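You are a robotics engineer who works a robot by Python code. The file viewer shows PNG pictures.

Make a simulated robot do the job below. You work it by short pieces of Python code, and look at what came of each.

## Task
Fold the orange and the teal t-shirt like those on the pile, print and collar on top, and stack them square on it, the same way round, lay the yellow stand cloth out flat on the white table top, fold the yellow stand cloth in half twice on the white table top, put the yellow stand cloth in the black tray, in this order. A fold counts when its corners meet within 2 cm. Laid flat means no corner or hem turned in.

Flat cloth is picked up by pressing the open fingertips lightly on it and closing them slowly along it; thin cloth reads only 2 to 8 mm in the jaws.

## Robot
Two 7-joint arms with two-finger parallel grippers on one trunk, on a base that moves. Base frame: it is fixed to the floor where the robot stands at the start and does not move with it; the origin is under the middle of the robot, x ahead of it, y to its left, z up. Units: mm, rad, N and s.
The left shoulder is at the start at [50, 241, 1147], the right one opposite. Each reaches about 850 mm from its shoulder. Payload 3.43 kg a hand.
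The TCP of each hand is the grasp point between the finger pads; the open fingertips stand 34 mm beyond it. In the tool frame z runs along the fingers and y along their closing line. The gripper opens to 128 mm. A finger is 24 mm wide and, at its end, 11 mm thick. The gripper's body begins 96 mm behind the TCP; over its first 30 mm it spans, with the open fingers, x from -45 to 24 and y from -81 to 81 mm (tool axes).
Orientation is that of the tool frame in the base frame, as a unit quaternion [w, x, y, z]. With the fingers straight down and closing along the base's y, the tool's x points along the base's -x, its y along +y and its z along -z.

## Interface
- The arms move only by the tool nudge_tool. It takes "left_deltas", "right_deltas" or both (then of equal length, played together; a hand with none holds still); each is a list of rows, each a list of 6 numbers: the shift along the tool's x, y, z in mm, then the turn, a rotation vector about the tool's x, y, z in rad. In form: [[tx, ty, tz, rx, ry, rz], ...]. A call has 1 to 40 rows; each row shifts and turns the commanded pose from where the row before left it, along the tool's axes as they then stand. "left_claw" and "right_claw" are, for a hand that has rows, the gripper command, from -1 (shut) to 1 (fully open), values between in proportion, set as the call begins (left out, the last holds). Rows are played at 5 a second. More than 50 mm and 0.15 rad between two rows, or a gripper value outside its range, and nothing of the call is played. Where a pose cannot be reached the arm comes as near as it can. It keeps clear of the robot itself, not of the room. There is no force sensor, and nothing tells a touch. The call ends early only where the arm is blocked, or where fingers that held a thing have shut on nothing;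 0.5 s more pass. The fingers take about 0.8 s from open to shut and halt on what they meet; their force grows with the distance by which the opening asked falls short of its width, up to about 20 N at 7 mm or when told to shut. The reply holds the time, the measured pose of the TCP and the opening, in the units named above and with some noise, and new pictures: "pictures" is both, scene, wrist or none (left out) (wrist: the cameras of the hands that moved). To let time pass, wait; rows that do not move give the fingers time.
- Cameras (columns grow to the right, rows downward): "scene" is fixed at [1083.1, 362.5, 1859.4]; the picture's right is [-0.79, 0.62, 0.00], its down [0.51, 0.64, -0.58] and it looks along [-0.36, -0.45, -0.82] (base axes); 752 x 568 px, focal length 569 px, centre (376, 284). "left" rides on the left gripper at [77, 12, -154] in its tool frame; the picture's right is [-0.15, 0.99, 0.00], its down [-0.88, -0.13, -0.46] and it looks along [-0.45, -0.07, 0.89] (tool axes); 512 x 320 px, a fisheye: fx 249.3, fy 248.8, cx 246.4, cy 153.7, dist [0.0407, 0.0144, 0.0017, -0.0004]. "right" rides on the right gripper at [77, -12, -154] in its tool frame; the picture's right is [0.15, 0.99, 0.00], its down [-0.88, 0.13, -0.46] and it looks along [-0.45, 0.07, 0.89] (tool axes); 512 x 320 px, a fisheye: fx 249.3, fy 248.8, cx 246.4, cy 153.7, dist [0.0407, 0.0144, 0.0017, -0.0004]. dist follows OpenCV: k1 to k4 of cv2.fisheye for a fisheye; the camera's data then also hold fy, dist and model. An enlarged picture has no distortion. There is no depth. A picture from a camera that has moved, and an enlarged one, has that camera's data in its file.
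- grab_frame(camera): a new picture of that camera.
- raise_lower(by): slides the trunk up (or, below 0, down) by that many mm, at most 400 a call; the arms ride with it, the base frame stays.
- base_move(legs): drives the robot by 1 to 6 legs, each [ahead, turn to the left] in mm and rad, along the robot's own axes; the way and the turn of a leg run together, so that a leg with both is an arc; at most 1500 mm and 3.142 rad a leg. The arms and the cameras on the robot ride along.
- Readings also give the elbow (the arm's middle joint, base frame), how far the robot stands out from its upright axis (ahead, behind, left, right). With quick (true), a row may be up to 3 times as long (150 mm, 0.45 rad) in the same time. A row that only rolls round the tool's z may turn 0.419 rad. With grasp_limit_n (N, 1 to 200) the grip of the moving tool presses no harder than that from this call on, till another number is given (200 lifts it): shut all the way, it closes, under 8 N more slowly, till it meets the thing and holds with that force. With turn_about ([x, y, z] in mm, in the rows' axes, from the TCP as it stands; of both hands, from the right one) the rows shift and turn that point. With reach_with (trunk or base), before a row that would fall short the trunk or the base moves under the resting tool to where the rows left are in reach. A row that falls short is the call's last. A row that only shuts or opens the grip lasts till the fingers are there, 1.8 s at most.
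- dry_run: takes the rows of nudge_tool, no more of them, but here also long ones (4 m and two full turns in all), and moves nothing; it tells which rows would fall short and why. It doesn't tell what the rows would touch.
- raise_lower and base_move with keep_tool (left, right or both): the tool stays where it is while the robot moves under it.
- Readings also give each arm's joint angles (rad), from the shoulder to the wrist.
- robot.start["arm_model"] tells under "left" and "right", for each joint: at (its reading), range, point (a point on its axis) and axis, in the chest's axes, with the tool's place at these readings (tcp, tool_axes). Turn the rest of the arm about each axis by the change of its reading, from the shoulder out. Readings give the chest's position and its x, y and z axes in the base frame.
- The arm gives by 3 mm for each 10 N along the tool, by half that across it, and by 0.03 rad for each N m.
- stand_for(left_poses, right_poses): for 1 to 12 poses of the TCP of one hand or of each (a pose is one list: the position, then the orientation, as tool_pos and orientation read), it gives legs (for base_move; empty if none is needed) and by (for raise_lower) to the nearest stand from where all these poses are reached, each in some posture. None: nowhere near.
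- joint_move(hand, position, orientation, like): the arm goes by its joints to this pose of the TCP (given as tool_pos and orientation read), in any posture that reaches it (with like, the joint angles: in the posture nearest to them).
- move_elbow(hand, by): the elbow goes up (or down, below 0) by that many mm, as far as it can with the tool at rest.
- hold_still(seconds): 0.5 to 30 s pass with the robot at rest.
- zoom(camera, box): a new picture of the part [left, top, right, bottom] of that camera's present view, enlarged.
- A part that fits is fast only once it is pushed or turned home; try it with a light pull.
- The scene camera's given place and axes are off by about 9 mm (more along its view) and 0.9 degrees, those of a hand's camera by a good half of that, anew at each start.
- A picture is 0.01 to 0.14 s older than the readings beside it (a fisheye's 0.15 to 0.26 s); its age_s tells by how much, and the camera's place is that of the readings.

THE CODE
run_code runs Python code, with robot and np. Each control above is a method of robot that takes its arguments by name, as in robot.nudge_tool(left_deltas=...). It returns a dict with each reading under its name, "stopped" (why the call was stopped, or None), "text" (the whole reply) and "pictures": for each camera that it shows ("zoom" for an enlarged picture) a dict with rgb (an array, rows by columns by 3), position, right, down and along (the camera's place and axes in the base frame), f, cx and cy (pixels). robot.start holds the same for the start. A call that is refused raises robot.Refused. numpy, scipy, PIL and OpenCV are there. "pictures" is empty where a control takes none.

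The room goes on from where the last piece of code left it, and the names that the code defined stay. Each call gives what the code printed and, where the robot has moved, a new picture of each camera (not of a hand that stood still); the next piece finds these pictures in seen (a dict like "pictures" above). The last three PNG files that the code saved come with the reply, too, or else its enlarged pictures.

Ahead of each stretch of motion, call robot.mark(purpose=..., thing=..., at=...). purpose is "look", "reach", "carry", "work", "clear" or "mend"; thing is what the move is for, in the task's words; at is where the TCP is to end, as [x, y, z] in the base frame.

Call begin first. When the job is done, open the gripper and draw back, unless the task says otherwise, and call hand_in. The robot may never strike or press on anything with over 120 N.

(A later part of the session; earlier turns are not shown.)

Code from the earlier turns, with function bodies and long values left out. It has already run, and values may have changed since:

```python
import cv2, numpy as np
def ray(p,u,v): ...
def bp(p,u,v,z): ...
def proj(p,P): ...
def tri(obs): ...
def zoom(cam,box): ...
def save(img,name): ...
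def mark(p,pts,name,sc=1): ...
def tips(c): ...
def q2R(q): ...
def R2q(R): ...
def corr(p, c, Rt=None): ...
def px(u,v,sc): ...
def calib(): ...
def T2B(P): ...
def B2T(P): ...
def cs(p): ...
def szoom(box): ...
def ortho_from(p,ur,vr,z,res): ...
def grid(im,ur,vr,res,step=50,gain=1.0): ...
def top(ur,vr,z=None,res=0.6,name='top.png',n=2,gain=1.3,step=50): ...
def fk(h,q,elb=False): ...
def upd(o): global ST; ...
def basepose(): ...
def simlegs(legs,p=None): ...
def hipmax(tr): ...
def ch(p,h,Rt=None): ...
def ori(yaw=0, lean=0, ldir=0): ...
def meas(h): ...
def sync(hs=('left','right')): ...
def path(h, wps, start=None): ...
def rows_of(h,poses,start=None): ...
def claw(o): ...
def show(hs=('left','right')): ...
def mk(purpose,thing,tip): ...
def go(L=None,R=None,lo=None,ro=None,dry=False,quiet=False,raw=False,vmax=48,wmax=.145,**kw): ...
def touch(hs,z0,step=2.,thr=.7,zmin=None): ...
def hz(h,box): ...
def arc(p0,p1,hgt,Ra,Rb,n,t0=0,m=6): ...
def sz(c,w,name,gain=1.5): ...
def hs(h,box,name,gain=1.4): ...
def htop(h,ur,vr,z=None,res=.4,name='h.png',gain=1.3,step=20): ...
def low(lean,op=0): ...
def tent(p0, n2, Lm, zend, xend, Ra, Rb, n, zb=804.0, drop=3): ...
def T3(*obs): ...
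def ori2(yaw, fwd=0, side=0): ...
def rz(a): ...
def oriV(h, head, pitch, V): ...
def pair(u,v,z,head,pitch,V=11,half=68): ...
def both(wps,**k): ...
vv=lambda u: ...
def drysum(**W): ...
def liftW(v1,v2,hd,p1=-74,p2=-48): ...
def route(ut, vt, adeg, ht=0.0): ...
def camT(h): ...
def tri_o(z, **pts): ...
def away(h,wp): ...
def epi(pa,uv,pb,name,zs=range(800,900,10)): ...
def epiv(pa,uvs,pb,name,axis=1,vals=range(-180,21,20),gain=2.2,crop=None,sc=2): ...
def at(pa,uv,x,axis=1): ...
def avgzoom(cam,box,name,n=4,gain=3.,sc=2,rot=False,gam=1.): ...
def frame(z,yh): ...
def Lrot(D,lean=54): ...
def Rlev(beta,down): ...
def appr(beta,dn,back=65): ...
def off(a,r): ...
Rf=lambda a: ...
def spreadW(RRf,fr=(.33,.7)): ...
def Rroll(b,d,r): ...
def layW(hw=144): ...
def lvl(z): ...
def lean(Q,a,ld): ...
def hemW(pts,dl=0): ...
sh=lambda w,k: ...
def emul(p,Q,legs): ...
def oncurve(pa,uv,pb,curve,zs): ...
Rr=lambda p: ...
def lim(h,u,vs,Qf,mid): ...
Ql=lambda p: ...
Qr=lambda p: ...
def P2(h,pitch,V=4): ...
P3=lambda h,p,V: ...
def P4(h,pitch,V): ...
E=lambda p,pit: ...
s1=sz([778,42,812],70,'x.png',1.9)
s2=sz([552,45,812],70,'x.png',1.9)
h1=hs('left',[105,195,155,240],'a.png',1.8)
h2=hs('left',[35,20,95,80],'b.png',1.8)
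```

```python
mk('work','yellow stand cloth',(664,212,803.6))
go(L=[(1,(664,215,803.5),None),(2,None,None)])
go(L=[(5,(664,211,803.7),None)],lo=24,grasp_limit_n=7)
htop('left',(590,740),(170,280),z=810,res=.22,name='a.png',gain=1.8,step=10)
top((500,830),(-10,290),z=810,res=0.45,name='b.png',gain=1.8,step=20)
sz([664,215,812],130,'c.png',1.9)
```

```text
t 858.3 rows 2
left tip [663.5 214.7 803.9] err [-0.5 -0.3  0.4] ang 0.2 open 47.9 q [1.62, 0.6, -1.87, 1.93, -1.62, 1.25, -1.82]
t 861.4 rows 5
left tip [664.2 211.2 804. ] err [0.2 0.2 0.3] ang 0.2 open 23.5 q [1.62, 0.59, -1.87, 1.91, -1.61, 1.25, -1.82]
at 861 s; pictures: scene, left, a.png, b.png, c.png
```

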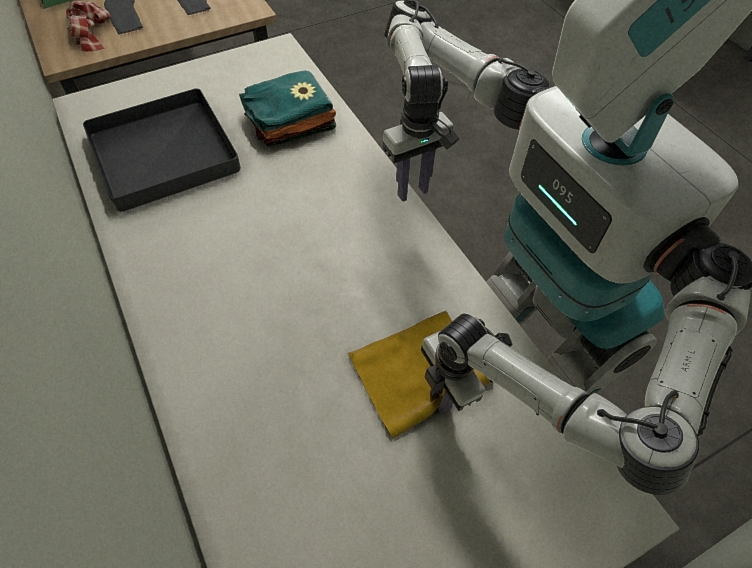

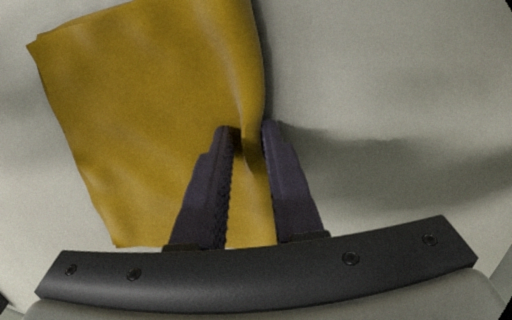

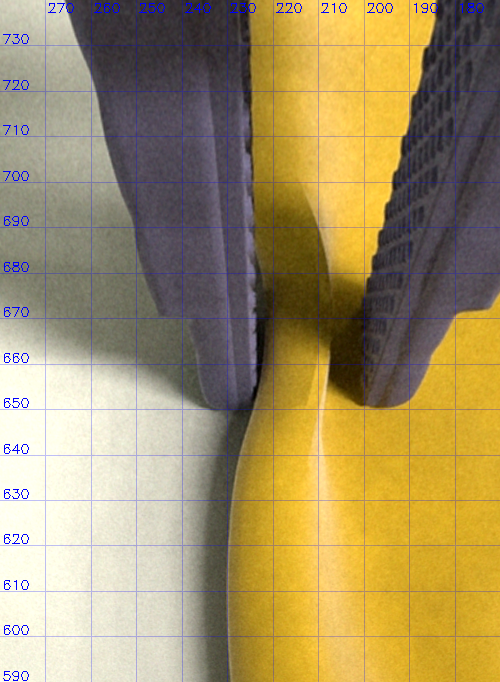

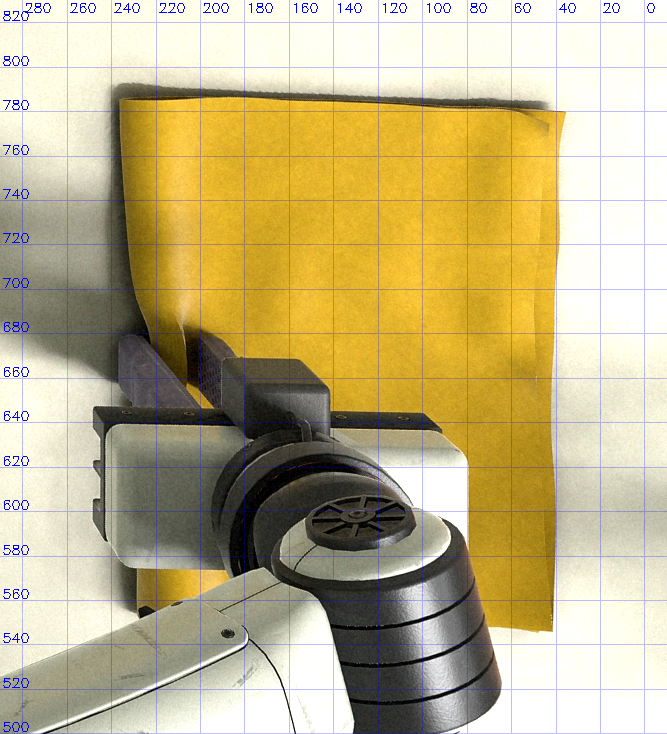

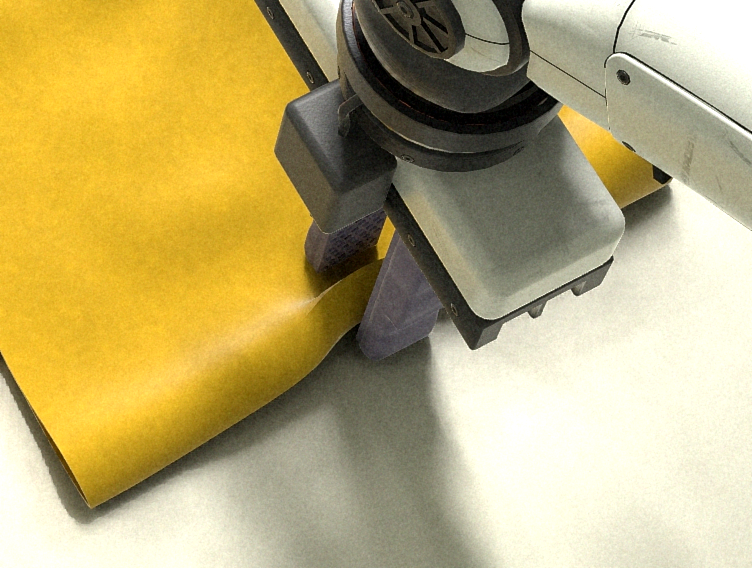

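```python
mk('work','yellow stand cloth',(664,197,803.8))
go(L=[(8,(664,197,803.8),None)],lo=0,grasp_limit_n=7)
htop('left',(590,740),(150,260),z=810,res=.22,name='a.png',gain=1.8,step=10)
top((500,830),(-10,290),z=810,res=0.45,name='b.png',gain=1.8,step=20)
sz([664,205,812],130,'c.png',1.9)
```

```text
t 864.3 rows 8
left tip [664.  197.5 804.1] err [-0.   0.5  0.3] ang 0.1 open 14.6 q [1.61, 0.55, -1.86, 1.9, -1.61, 1.25, -1.8]
at 864 s; pictures: scene, left, a.png, b.png, c.png
```

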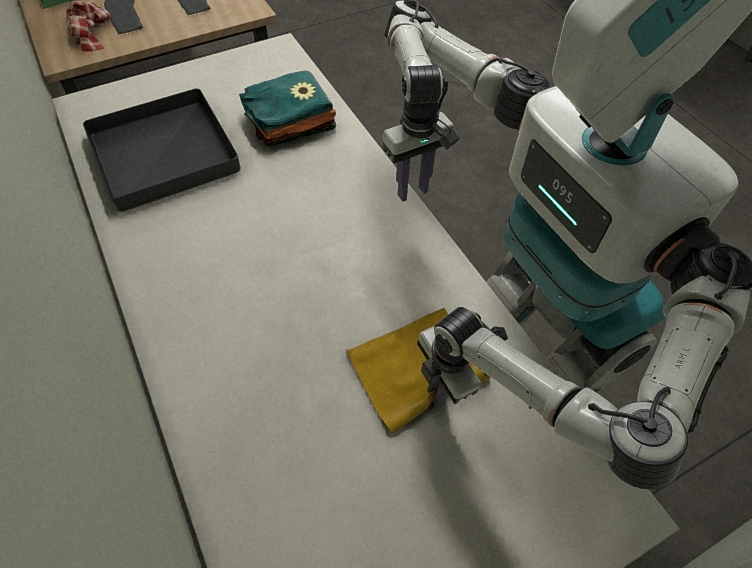

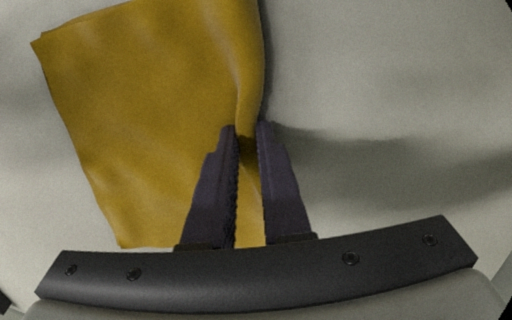

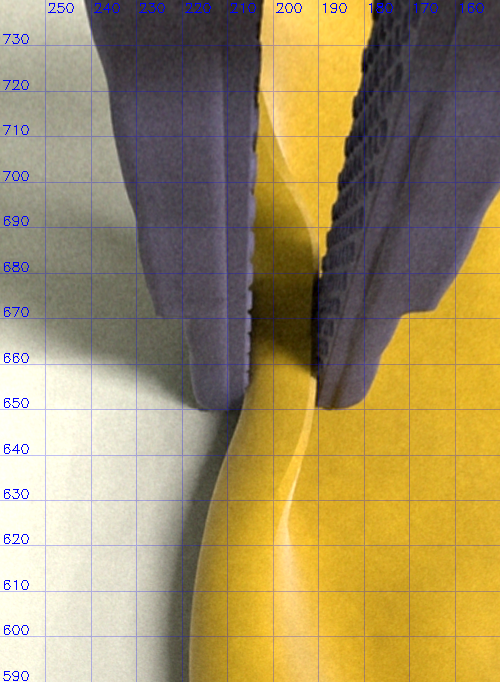

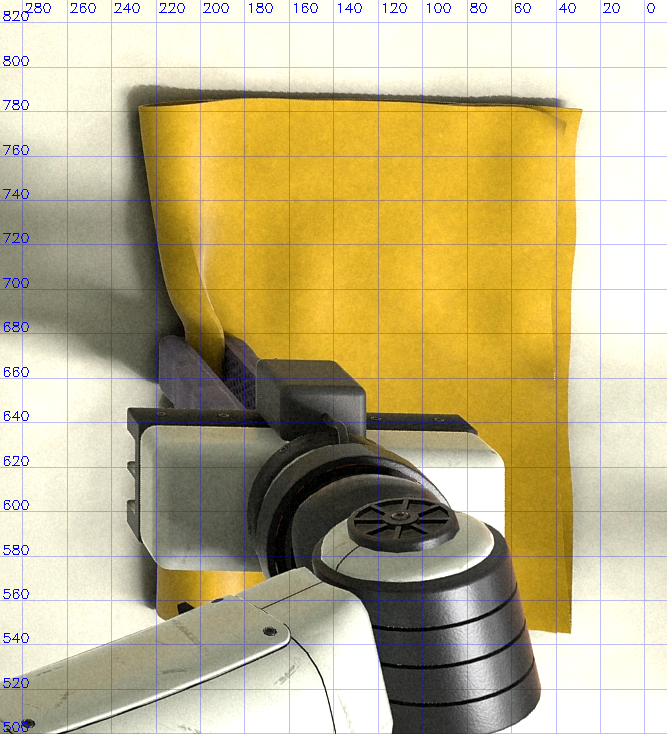

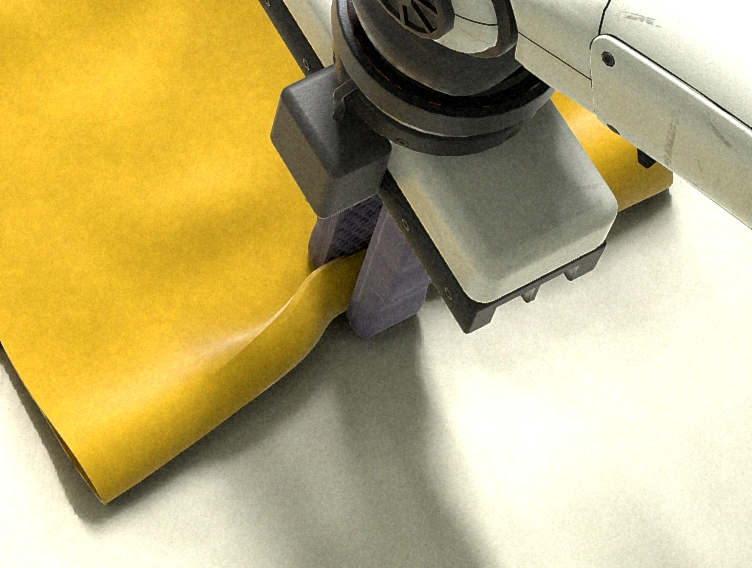

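```python
go(L=[(3,None,None)],lo=0,grasp_limit_n=200)
hs('left',[200,80,300,180],'a.png',1.8)
sz([664,205,812],100,'c.png',1.9)
```

```text
t 865.2 rows 3
left tip [663.5 196.6 804.2] err [-0.5 -0.4  0.4] ang 0.2 open 13.3 q [1.61, 0.55, -1.86, 1.9, -1.61, 1.25, -1.79]
at 865 s; pictures: scene, a.png, c.png
```

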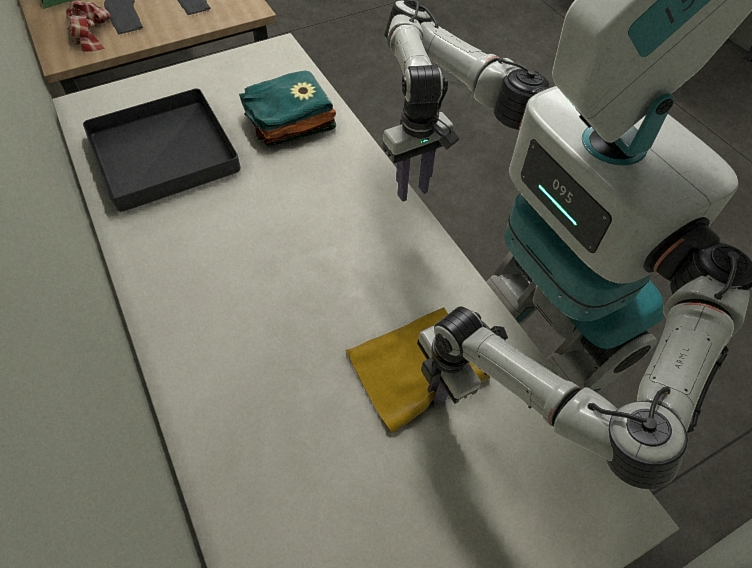

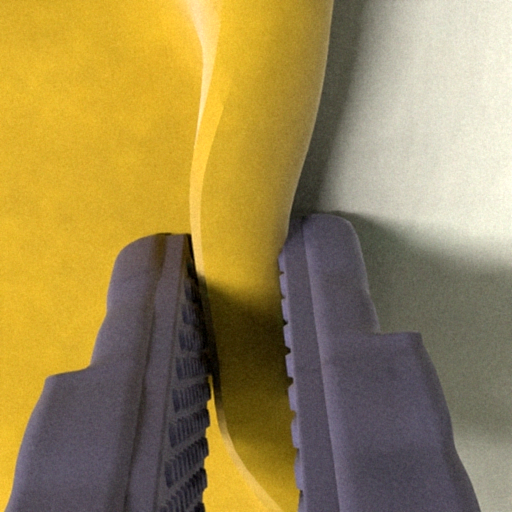

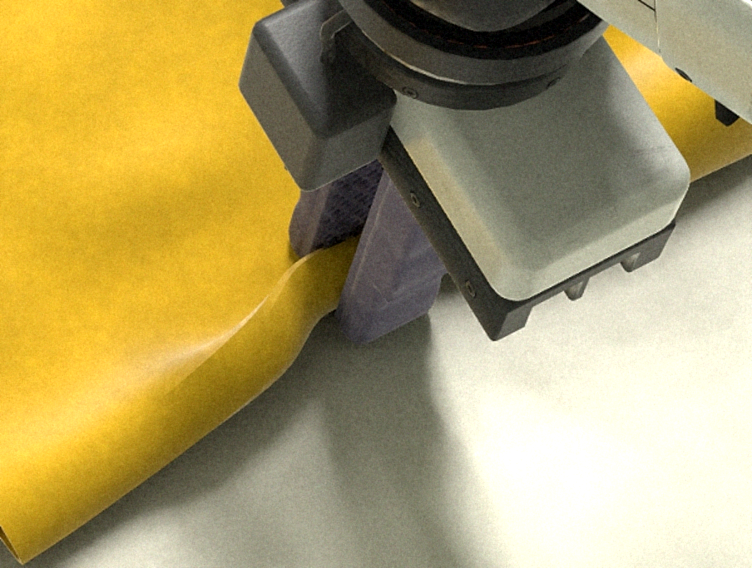

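```python
s1=sz([680,200,816],42,'a.png',1.9)
h1=hs('left',[222,95,278,165],'b.png',1.8)
pt,Rt=meas('left');print(pt)
for nm,p in [('inner tip far corner',[676,190,804.5]),('z815',[676,190,815]),('z825',[676,190,825]),('z835',[676,190,835]),('outer tip',[676,203.5,803.8]),('o815',[676,204,815]),('o825',[676,204.5,825])]:
    print(nm,proj(s1,T2B(p)))
```

```text
[663.5 196.6 804.2]
inner tip far corner [356.  238.1]
z815 [364.1 202.4]
z825 [372.  167.8]
z835 [380.  132.7]
outer tip [412.6 331.5]
o815 [423.9 297.3]
o825 [434.5 266.7]
at 865 s; pictures: a.png, b.png
```

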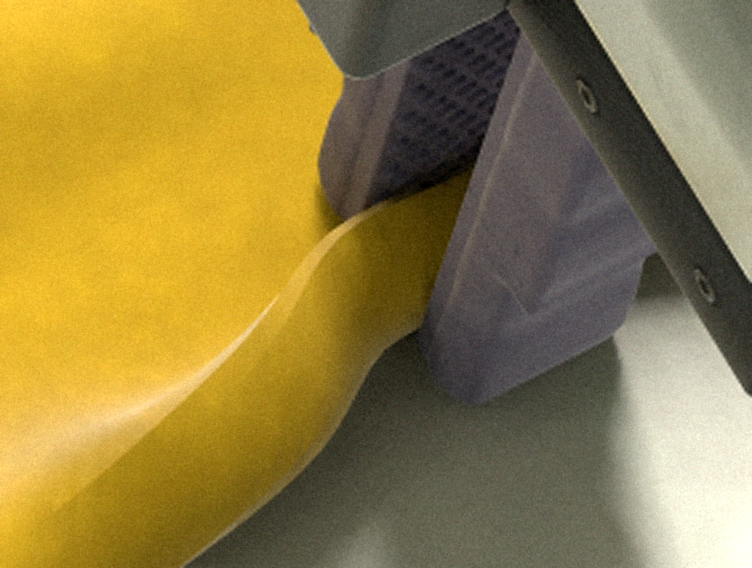

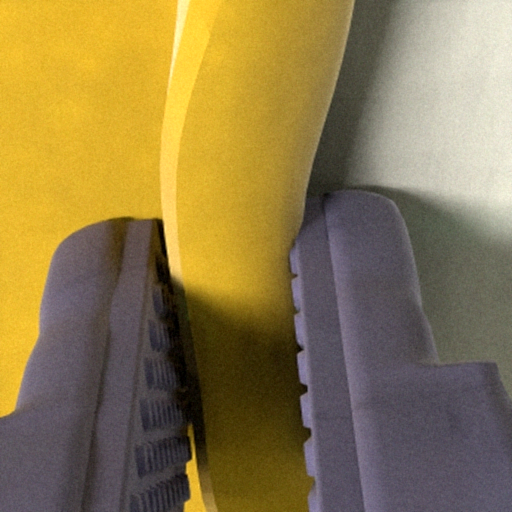

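```python
for uv in [(390,203),(350,228),(310,270)]:
    for z in (812,816,820,824,828,832,836):
        p=at(s1,uv,z,2);print(uv,p,proj(h1,T2B(p)))
for uv in [(418,328),(385,348)]:
    for z in (803,807,811,815,819,823):
        p=at(s1,uv,z,2);print(uv,p,proj(h1,T2B(p)))
h2=hs('left',[205,0,305,250],'a.png',1.8)
```

```text
(390, 203) [672.2 190.6 812. ] [184.1 418. ]
(390, 203) [673.5 191.9 816. ] [195.7 444.8]
(390, 203) [674.8 193.3 820. ] [207.7 472.4]
(390, 203) [676.1 194.7 824. ] [220.1 501.1]
(390, 203) [677.4 196.  828. ] [232.9 530.7]
(390, 203) [678.7 197.4 832. ] [246.1 561.3]
(390, 203) [680.  198.7 836. ] [259.9 593.1]
(350, 228) [678.3 191.1 812. ] [197.4 466.7]
(350, 228) [679.6 192.5 816. ] [209.  493.7]
(350, 228) [680.8 193.8 820. ] [221.  521.6]
(350, 228) [682.1 195.2 824. ] [233.3 550.4]
(350, 228) [683.4 196.6 828. ] [246.1 580.2]
(350, 228) [684.6 197.9 832. ] [259.4 611.1]
(350, 228) [685.9 199.3 836. ] [273.1 643.1]
(310, 270) [685.5 193.6 812. ] [228.8 521.2]
(310, 270) [686.7 194.9 816. ] [240.6 548.5]
(310, 270) [687.9 196.3 820. ] [252.8 576.6]
(310, 270) [689.2 197.6 824. ] [265.4 605.7]
(310, 270) [690.4 199.  828. ] [278.4 635.8]
(310, 270) [691.7 200.3 832. ] [291.8 666.9]
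(310, 270) [692.9 201.7 836. ] [305.8 699.1]
(418, 328) [674.9 203.2 803. ] [305.6 391.2]
(418, 328) [676.2 204.5 807. ] [318.  416.4]
(418, 328) [677.4 205.8 811. ] [330.9 442.3]
(418, 328) [678.7 207.1 815. ] [344.2 469.2]
(418, 328) [680.  208.4 819. ] [358.  496.9]
(418, 328) [681.2 209.7 823. ] [372.2 525.6]
(385, 348) [679.8 203.6 803. ] [313.9 429.9]
(385, 348) [681.1 204.9 807. ] [326.4 455.2]
(385, 348) [682.3 206.2 811. ] [339.2 481.4]
(385, 348) [683.6 207.5 815. ] [352.5 508.4]
(385, 348) [684.8 208.8 819. ] [366.2 536.3]
(385, 348) [686.1 210.1 823. ] [380.3 565.2]
at 865 s; pictures: a.png
```

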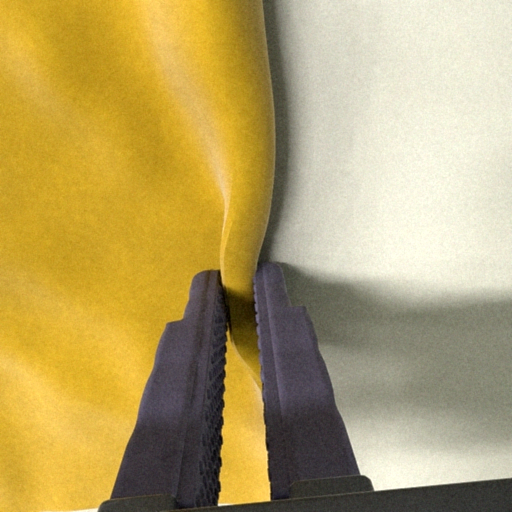

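```python
mk('mend','yellow stand cloth',(664,196,808))
go(L=[(1,None,None),(5,(664,197,808.6),P4('left',16,0))],lo=20)
hs('left',[200,80,300,180],'a.png',1.8)
go(L=[(3,None,None)],lo=0)
hs('left',[200,80,300,180],'b.png',1.8)
sz([664,200,812],100,'c.png',1.9)
```

```text
t 867.0 rows 5
left tip [663.7 195.8 810. ] err [-0.3 -1.2  1.4] ang 0.1 open 18.7 q [1.67, 0.24, -1.93, 1.72, -1.55, 1.5, -1.68]
t 868.7 rows 3
left tip [664.2 196.9 809.7] err [ 0.2 -0.1  1.1] ang 0.4 open 7.5 q [1.67, 0.24, -1.93, 1.72, -1.56, 1.5, -1.68]
at 869 s; pictures: scene, left, a.png, b.png, c.png
```

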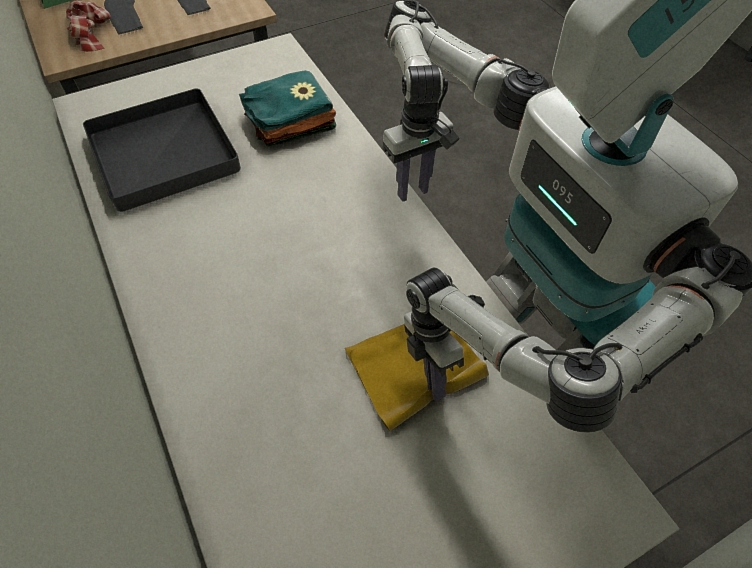

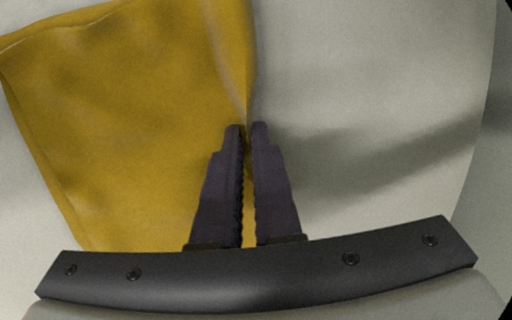

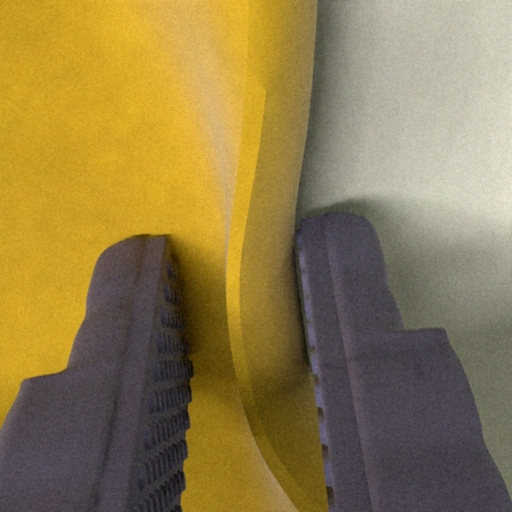

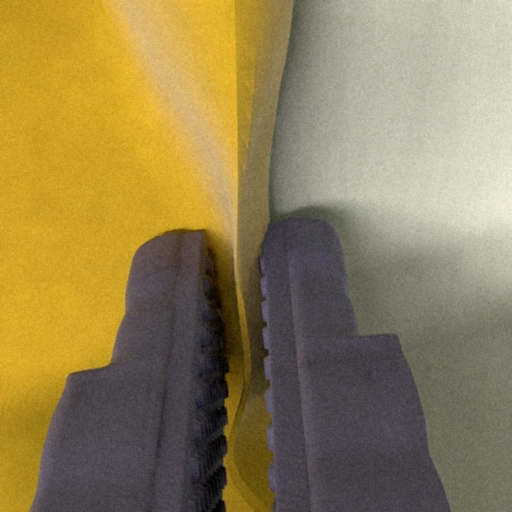

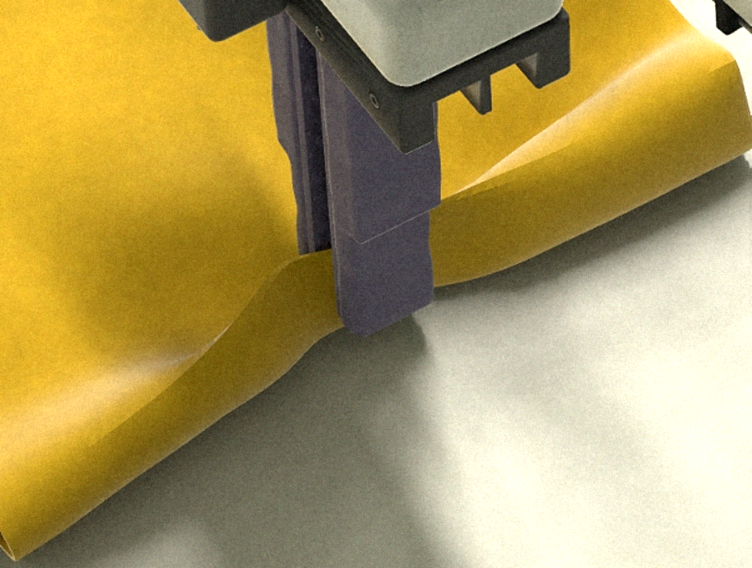

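```python
mk('carry','yellow stand cloth',(664,185,885))
go(L=[(8,(664,185,885),P4('left',0,0))])
hs('left',[200,80,300,180],'a.png',1.8)
sz([680,140,840],230,'b.png',1.9)
sz([780,150,840],130,'c.png',2.1)
```

```text
t 870.6 rows 8
left tip [664.1 185.1 885.1] err [0.1 0.1 0.1] ang 0.3 open 3.4 q [1.75, 0.48, -1.76, 1.89, -1.45, 1.43, -1.76]
at 871 s; pictures: scene, left, a.png, b.png, c.png
```

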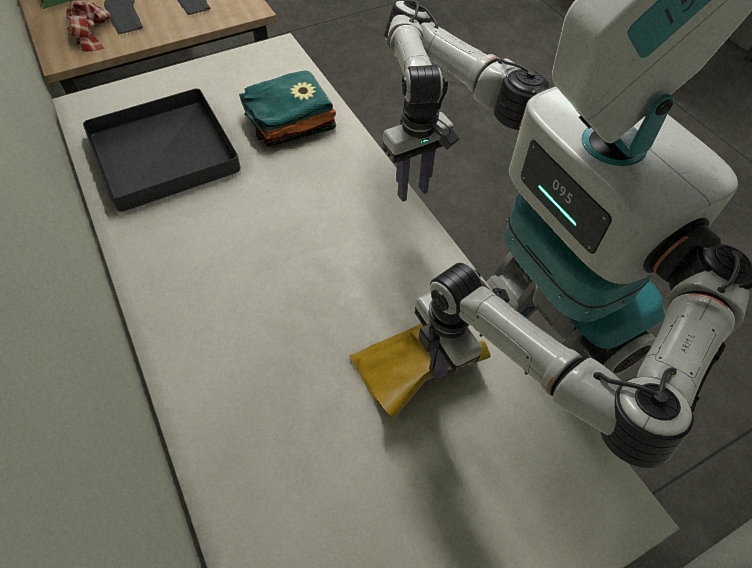

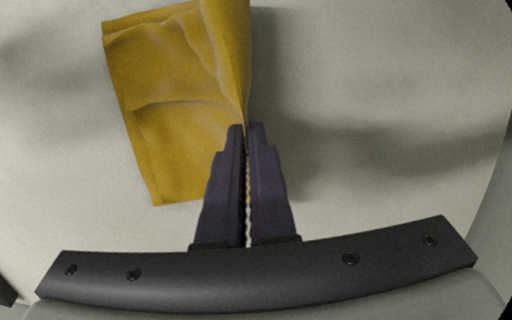

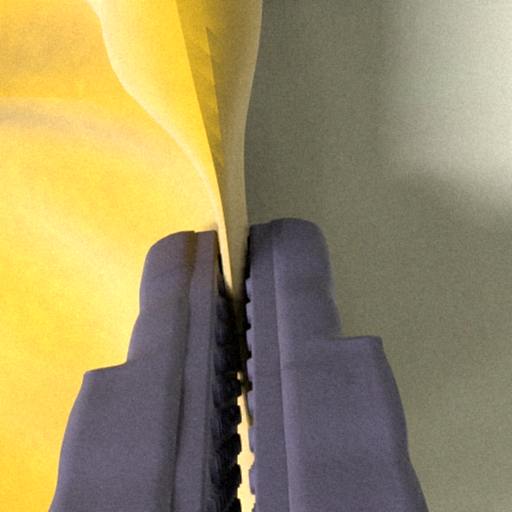

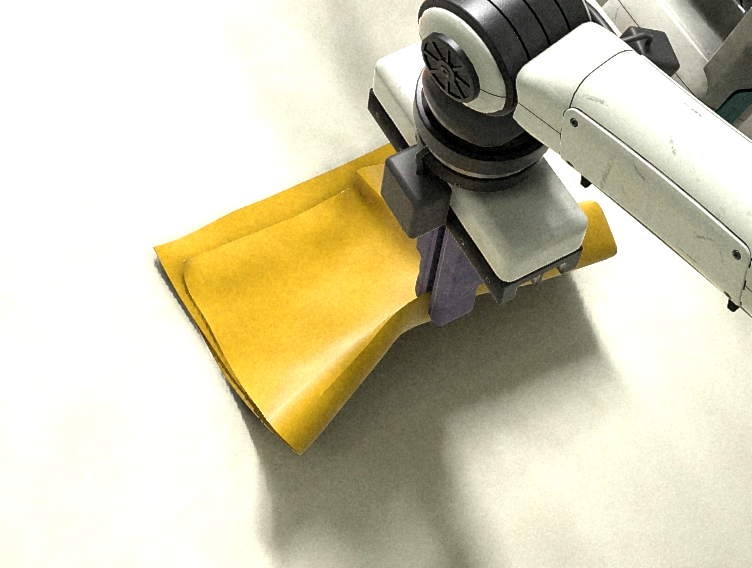

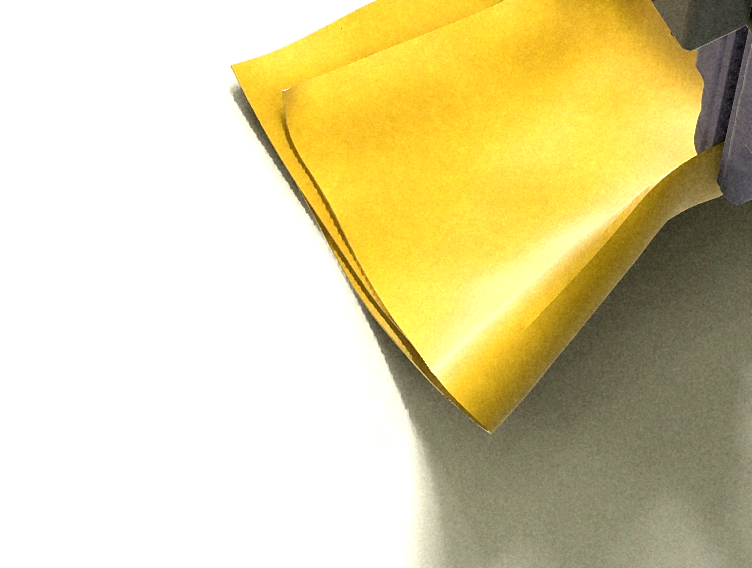

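```python
htop('left',(520,810),(10,250),z=808,res=.4,name='a.png',gain=1.8,step=20)
top((500,830),(-10,290),z=808,res=0.45,name='b.png',gain=1.8,step=20)
hs('left',[90,0,270,180],'c.png',1.8)
```

```text
at 871 s; pictures: a.png, b.png, c.png
```

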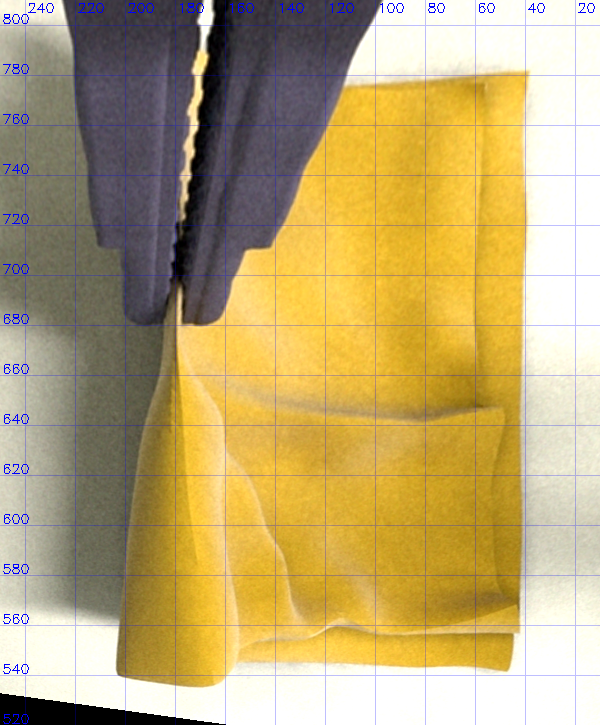

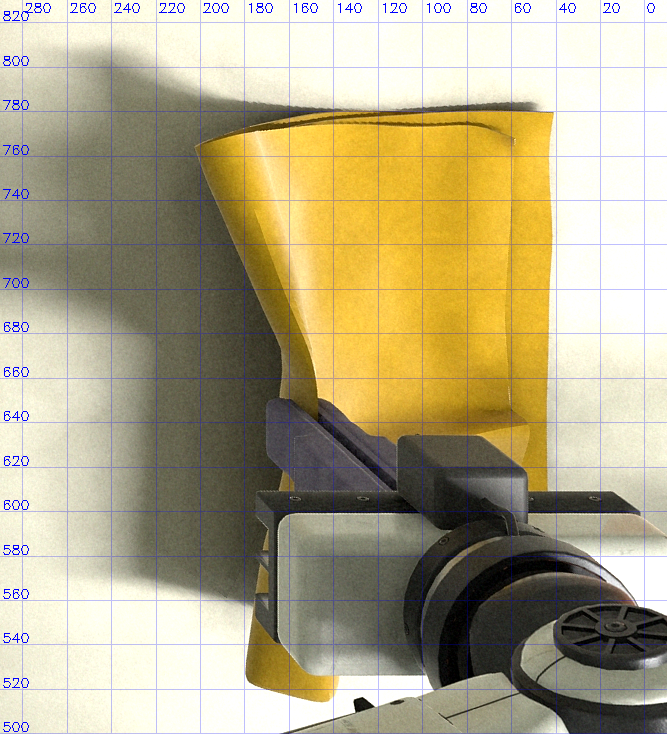

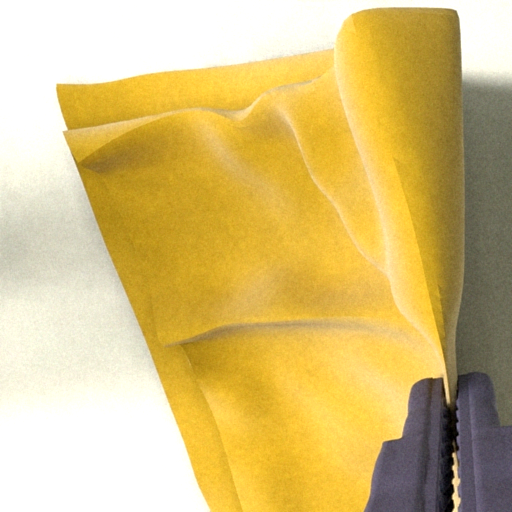

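```python
mk('mend','yellow stand cloth',(664,202,812))
go(L=[(4,(664,190,845),P4('left',0,0)),(9,(664,202,812),P4('left',0,0))])
htop('left',(520,810),(10,250),z=808,res=.4,name='a.png',gain=1.8,step=20)
top((500,830),(-10,290),z=808,res=0.45,name='b.png',gain=1.8,step=20)
sz([680,140,815],230,'c.png',1.9)
```

```text
t 872.8 rows 9
left tip [663.6 201.3 813.3] err [-0.4 -0.7  1.3] ang 0.2 open 3.7 q [1.65, 0.51, -1.87, 1.89, -1.59, 1.3, -1.77]
at 873 s; pictures: scene, left, a.png, b.png, c.png
```

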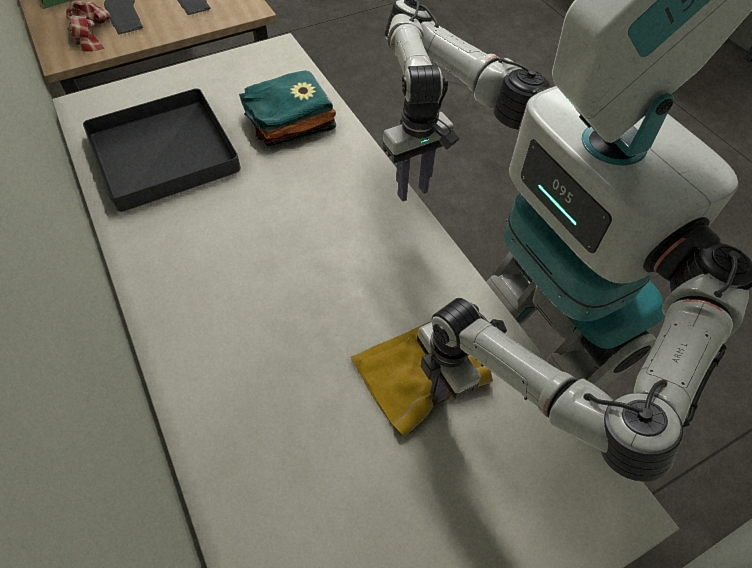

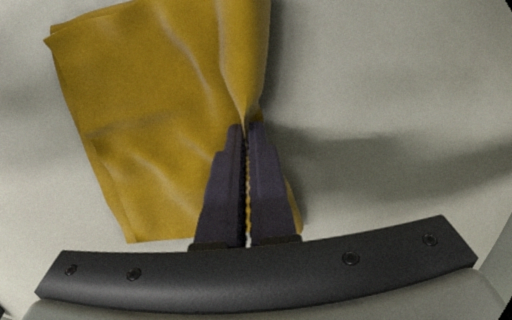

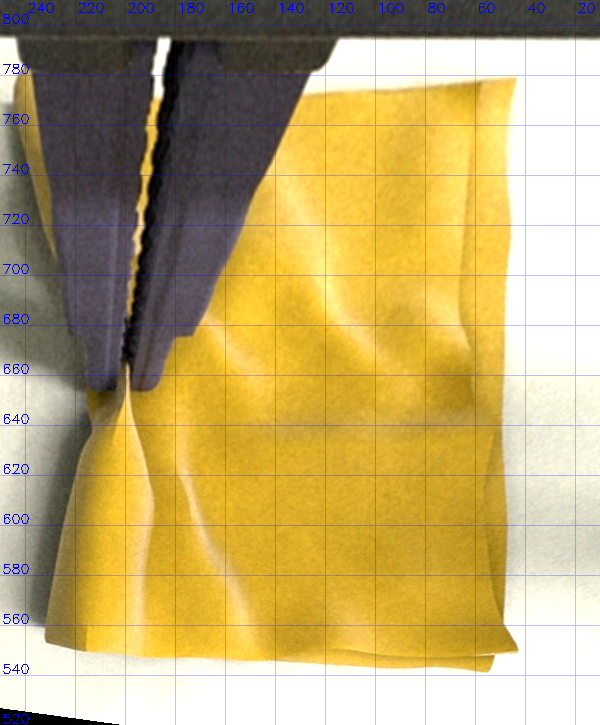

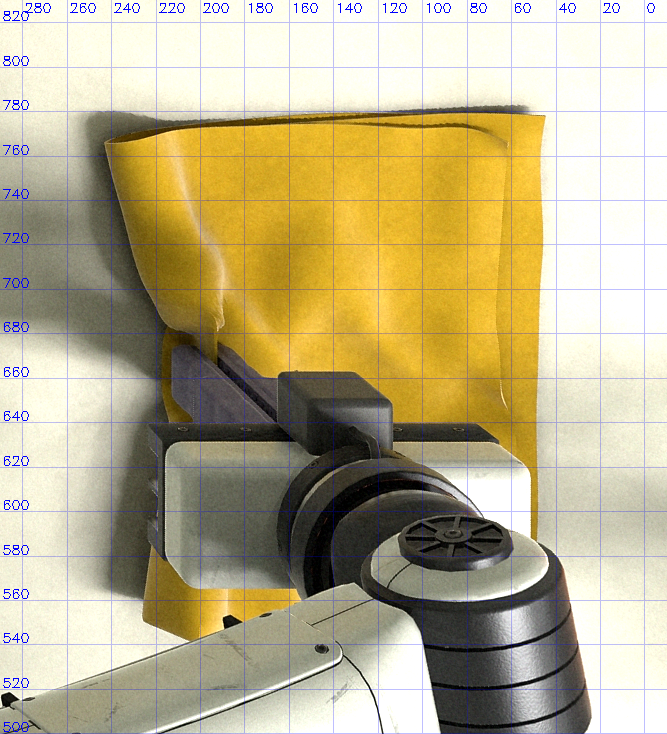

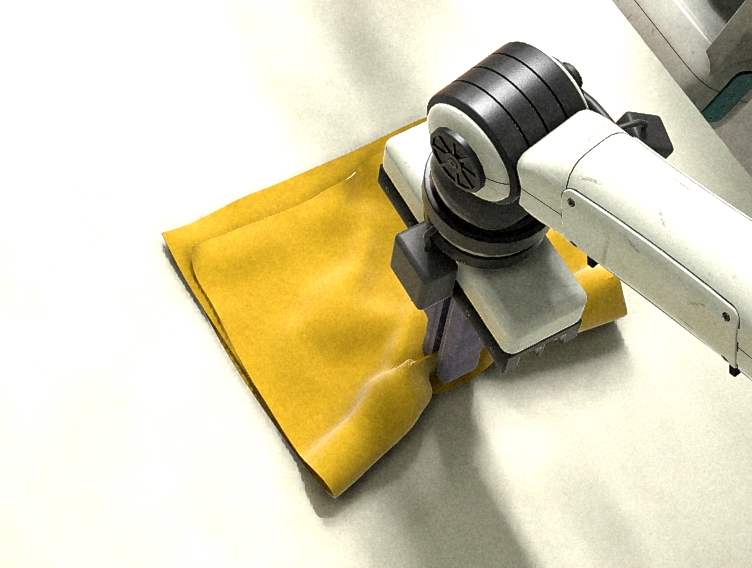

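```python
mk('mend','yellow stand cloth',(690,215,880))
go(L=[(3,(664,204,816),None),(6,(664,230,821),P4('left',-4,0)),(11,(690,232,880),P4('left',0,2))],lo=30,grasp_limit_n=25)
htop('left',(520,810),(10,270),z=808,res=.4,name='a.png',gain=1.8,step=20)
top((500,830),(-10,290),z=808,res=0.45,name='b.png',gain=1.8,step=20)
sz([680,140,815],230,'c.png',1.9)
```

```text
t 875.9 rows 11
left tip [689.1 231.7 879.6] err [-0.9 -0.3 -0.4] ang 0.3 open 29.6 q [1.75, 0.59, -1.78, 1.81, -1.42, 1.44, -1.95]
at 876 s; pictures: scene, left, a.png, b.png, c.png
```

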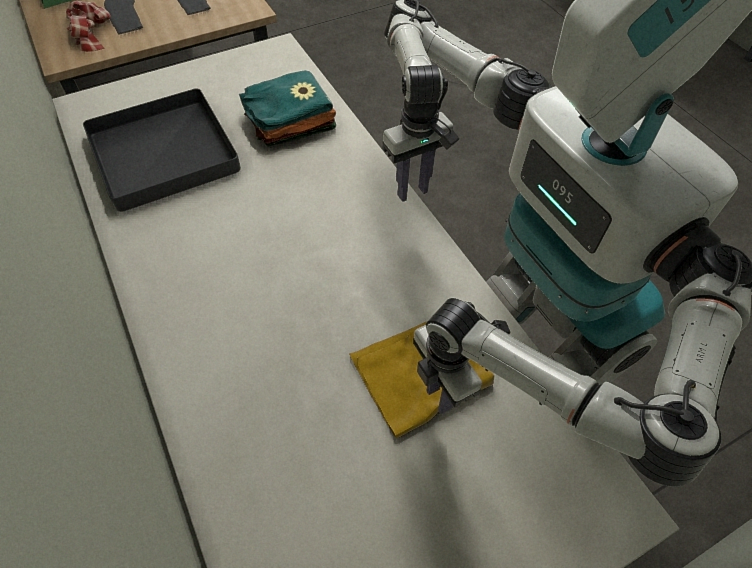

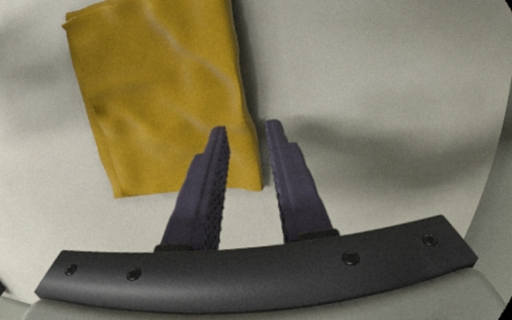

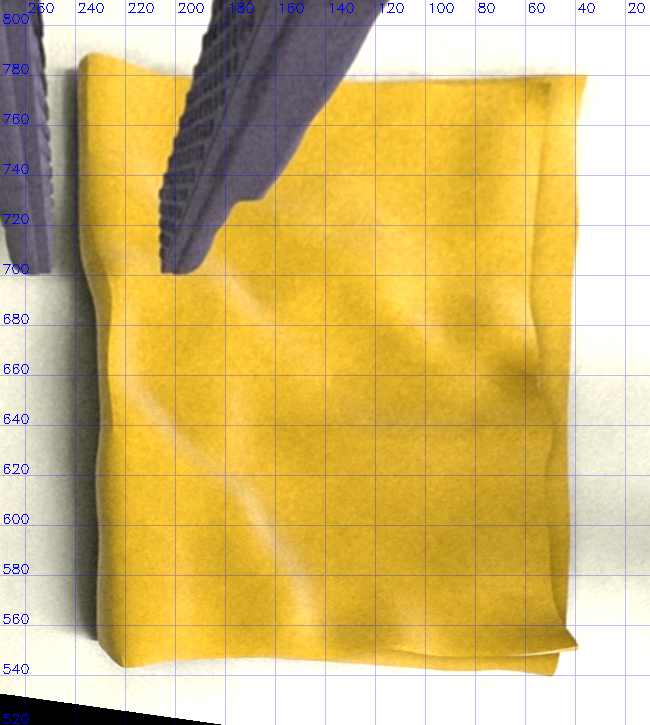

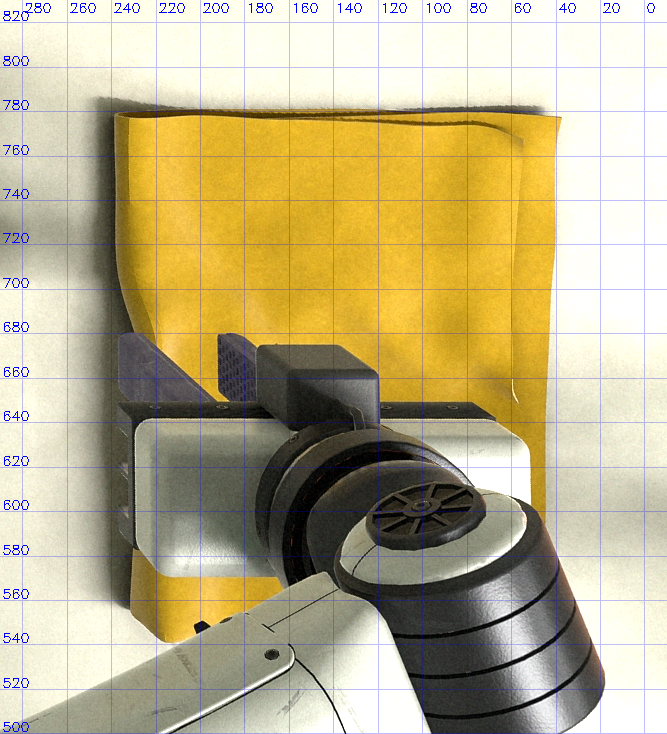

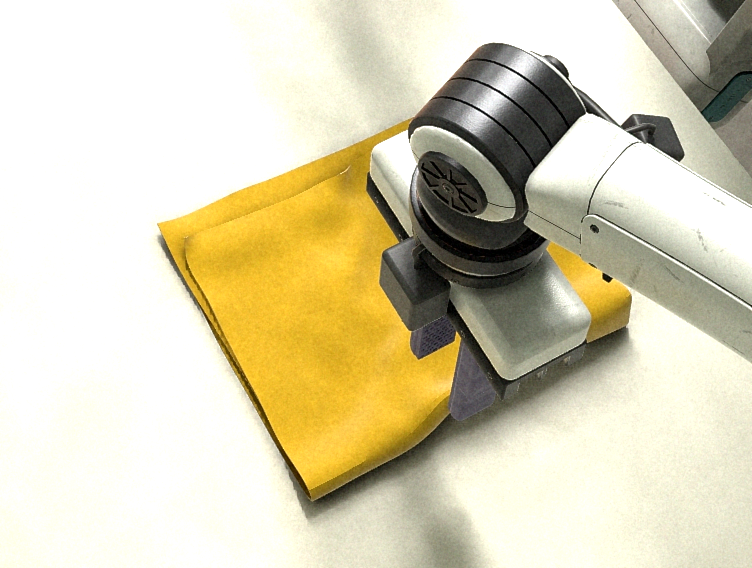

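```python
mk('reach','yellow stand cloth',(762,72,850))
W=dict(L=[(5,(740,140,885),P4('left',3,3)),(11,(762,72,850),P4('left',6,3))],
       R=[(6,(550,-60,915),ori(-145)),(12,(566,35,862),P4('right',6,2))])
s=drysum(**W);print(s[:200])
if 'every row' in s: go(**W,lo=48,ro=44)
htop('left',(690,800),(10,120),z=808,res=.18,name='a.png',gain=1.7,step=10)
htop('right',(520,640),(10,120),z=808,res=.18,name='b.png',gain=1.7,step=10)
sz([775,50,812],80,'c.png',1.8)
```

```text
every row is in reach
t 878.9 rows 13
left tip [761.8  72.4 849.6] err [-0.2  0.4 -0.4] ang 0.1 open 47.6 q [1.62, -0.1, -1.79, 0.97, -1.41, 1.53, -2.08]
right tip [565.5  35.9 861.6] err [-0.5  0.9 -0.4] ang 0.3 open 43.9 q [1.52, 0.59, -1.6, 2.29, -1.7, 1.46, 1.71]
at 879 s; pictures: scene, right, left, a.png, b.png, c.png
```

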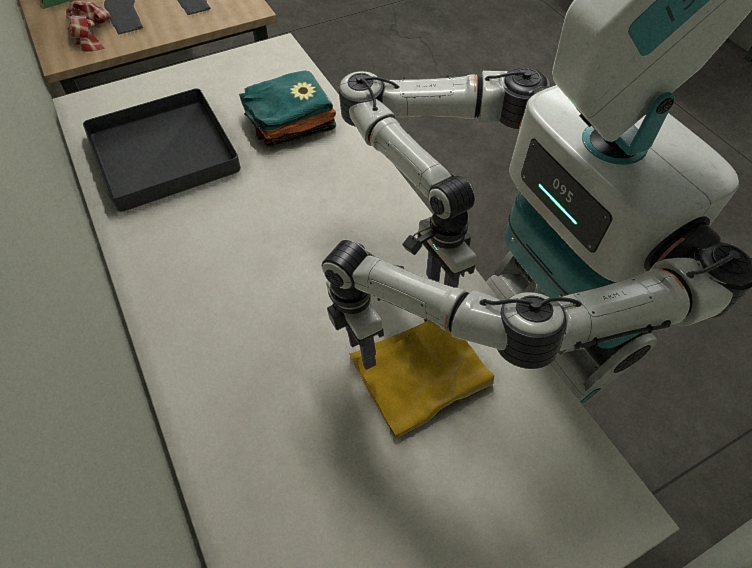

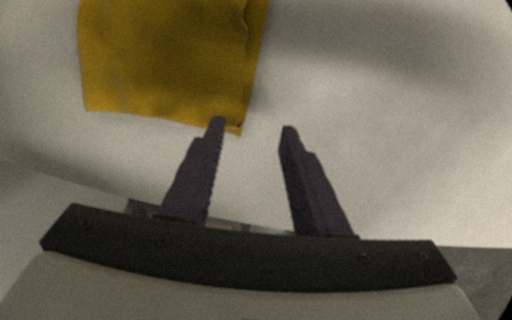

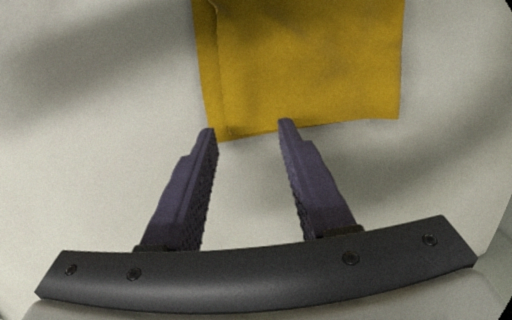

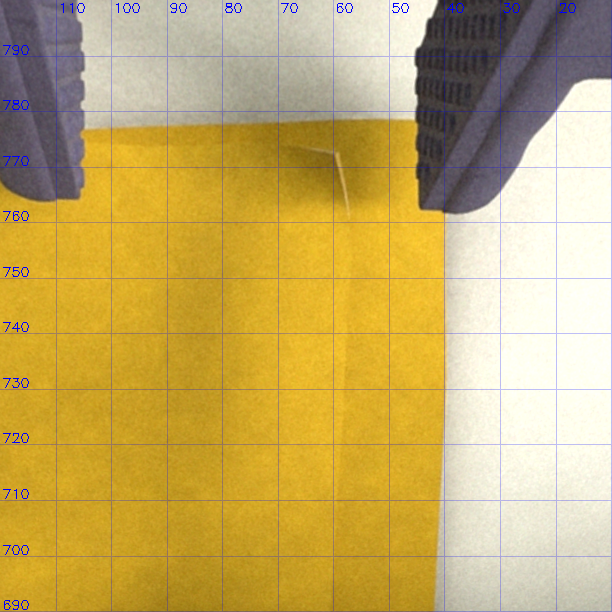

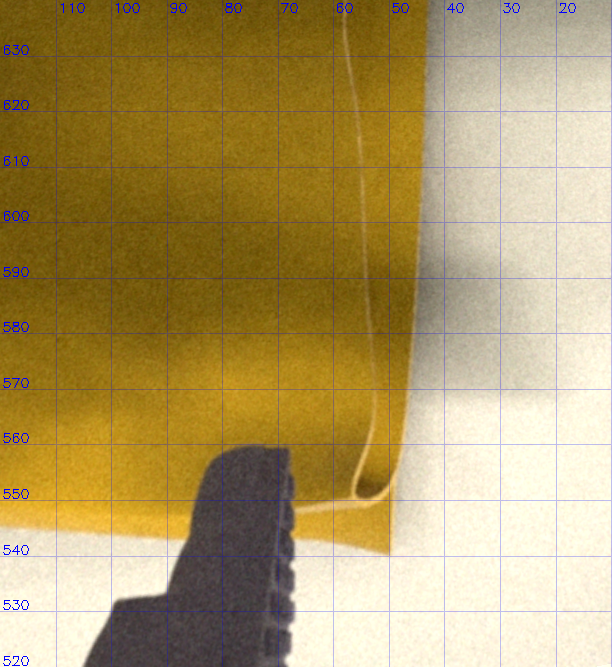

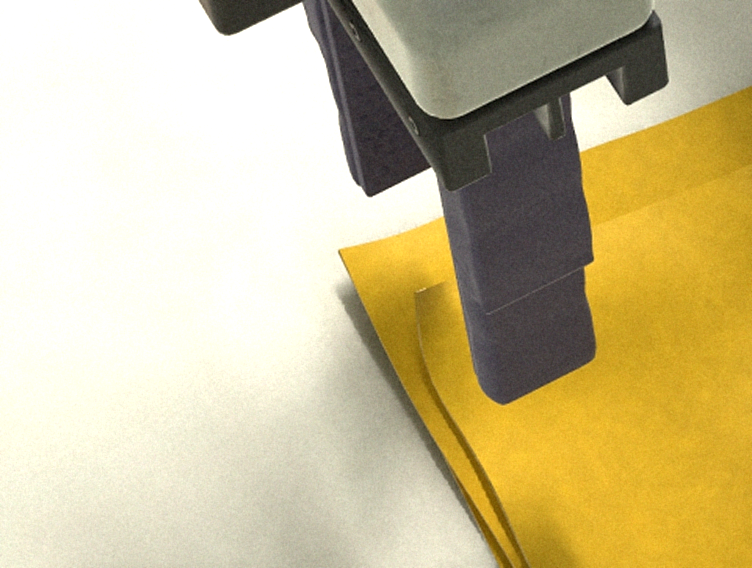

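```python
mk('reach','yellow stand cloth',(758,62,803.5))
W=dict(L=[(4,(758,62,824),P4('left',3.4,3)),(8,(758,62,803.6),None)],
       R=[(4,(566,63,830),P4('right',4.5,2)),(8,(566,63,803.7),None)])
s=drysum(**W);print(s[:200])
if 'every row' in s: go(**W,lo=60,ro=44)
def look2():
    htop('left',(690,800),(10,120),z=808,res=.18,name='a.png',gain=1.7,step=10)
    htop('right',(520,640),(10,120),z=808,res=.18,name='b.png',gain=1.9,step=10)
    sz([770,55,812],80,'c.png',1.8)
look2()
```

```text
every row is in reach
t 880.8 rows 8
left tip [758.2  62.4 804.5] err [0.2 0.4 0.9] ang 0.2 open 59.5 q [1.54, -0.1, -1.81, 0.97, -1.45, 1.44, -2.07]
right tip [565.6  63.9 804.5] err [-0.4  0.9  0.8] ang 0.3 open 44.2 q [1.44, 0.45, -1.72, 2.19, -1.84, 1.41, 1.77]
at 881 s; pictures: scene, right, left, a.png, b.png, c.png
```

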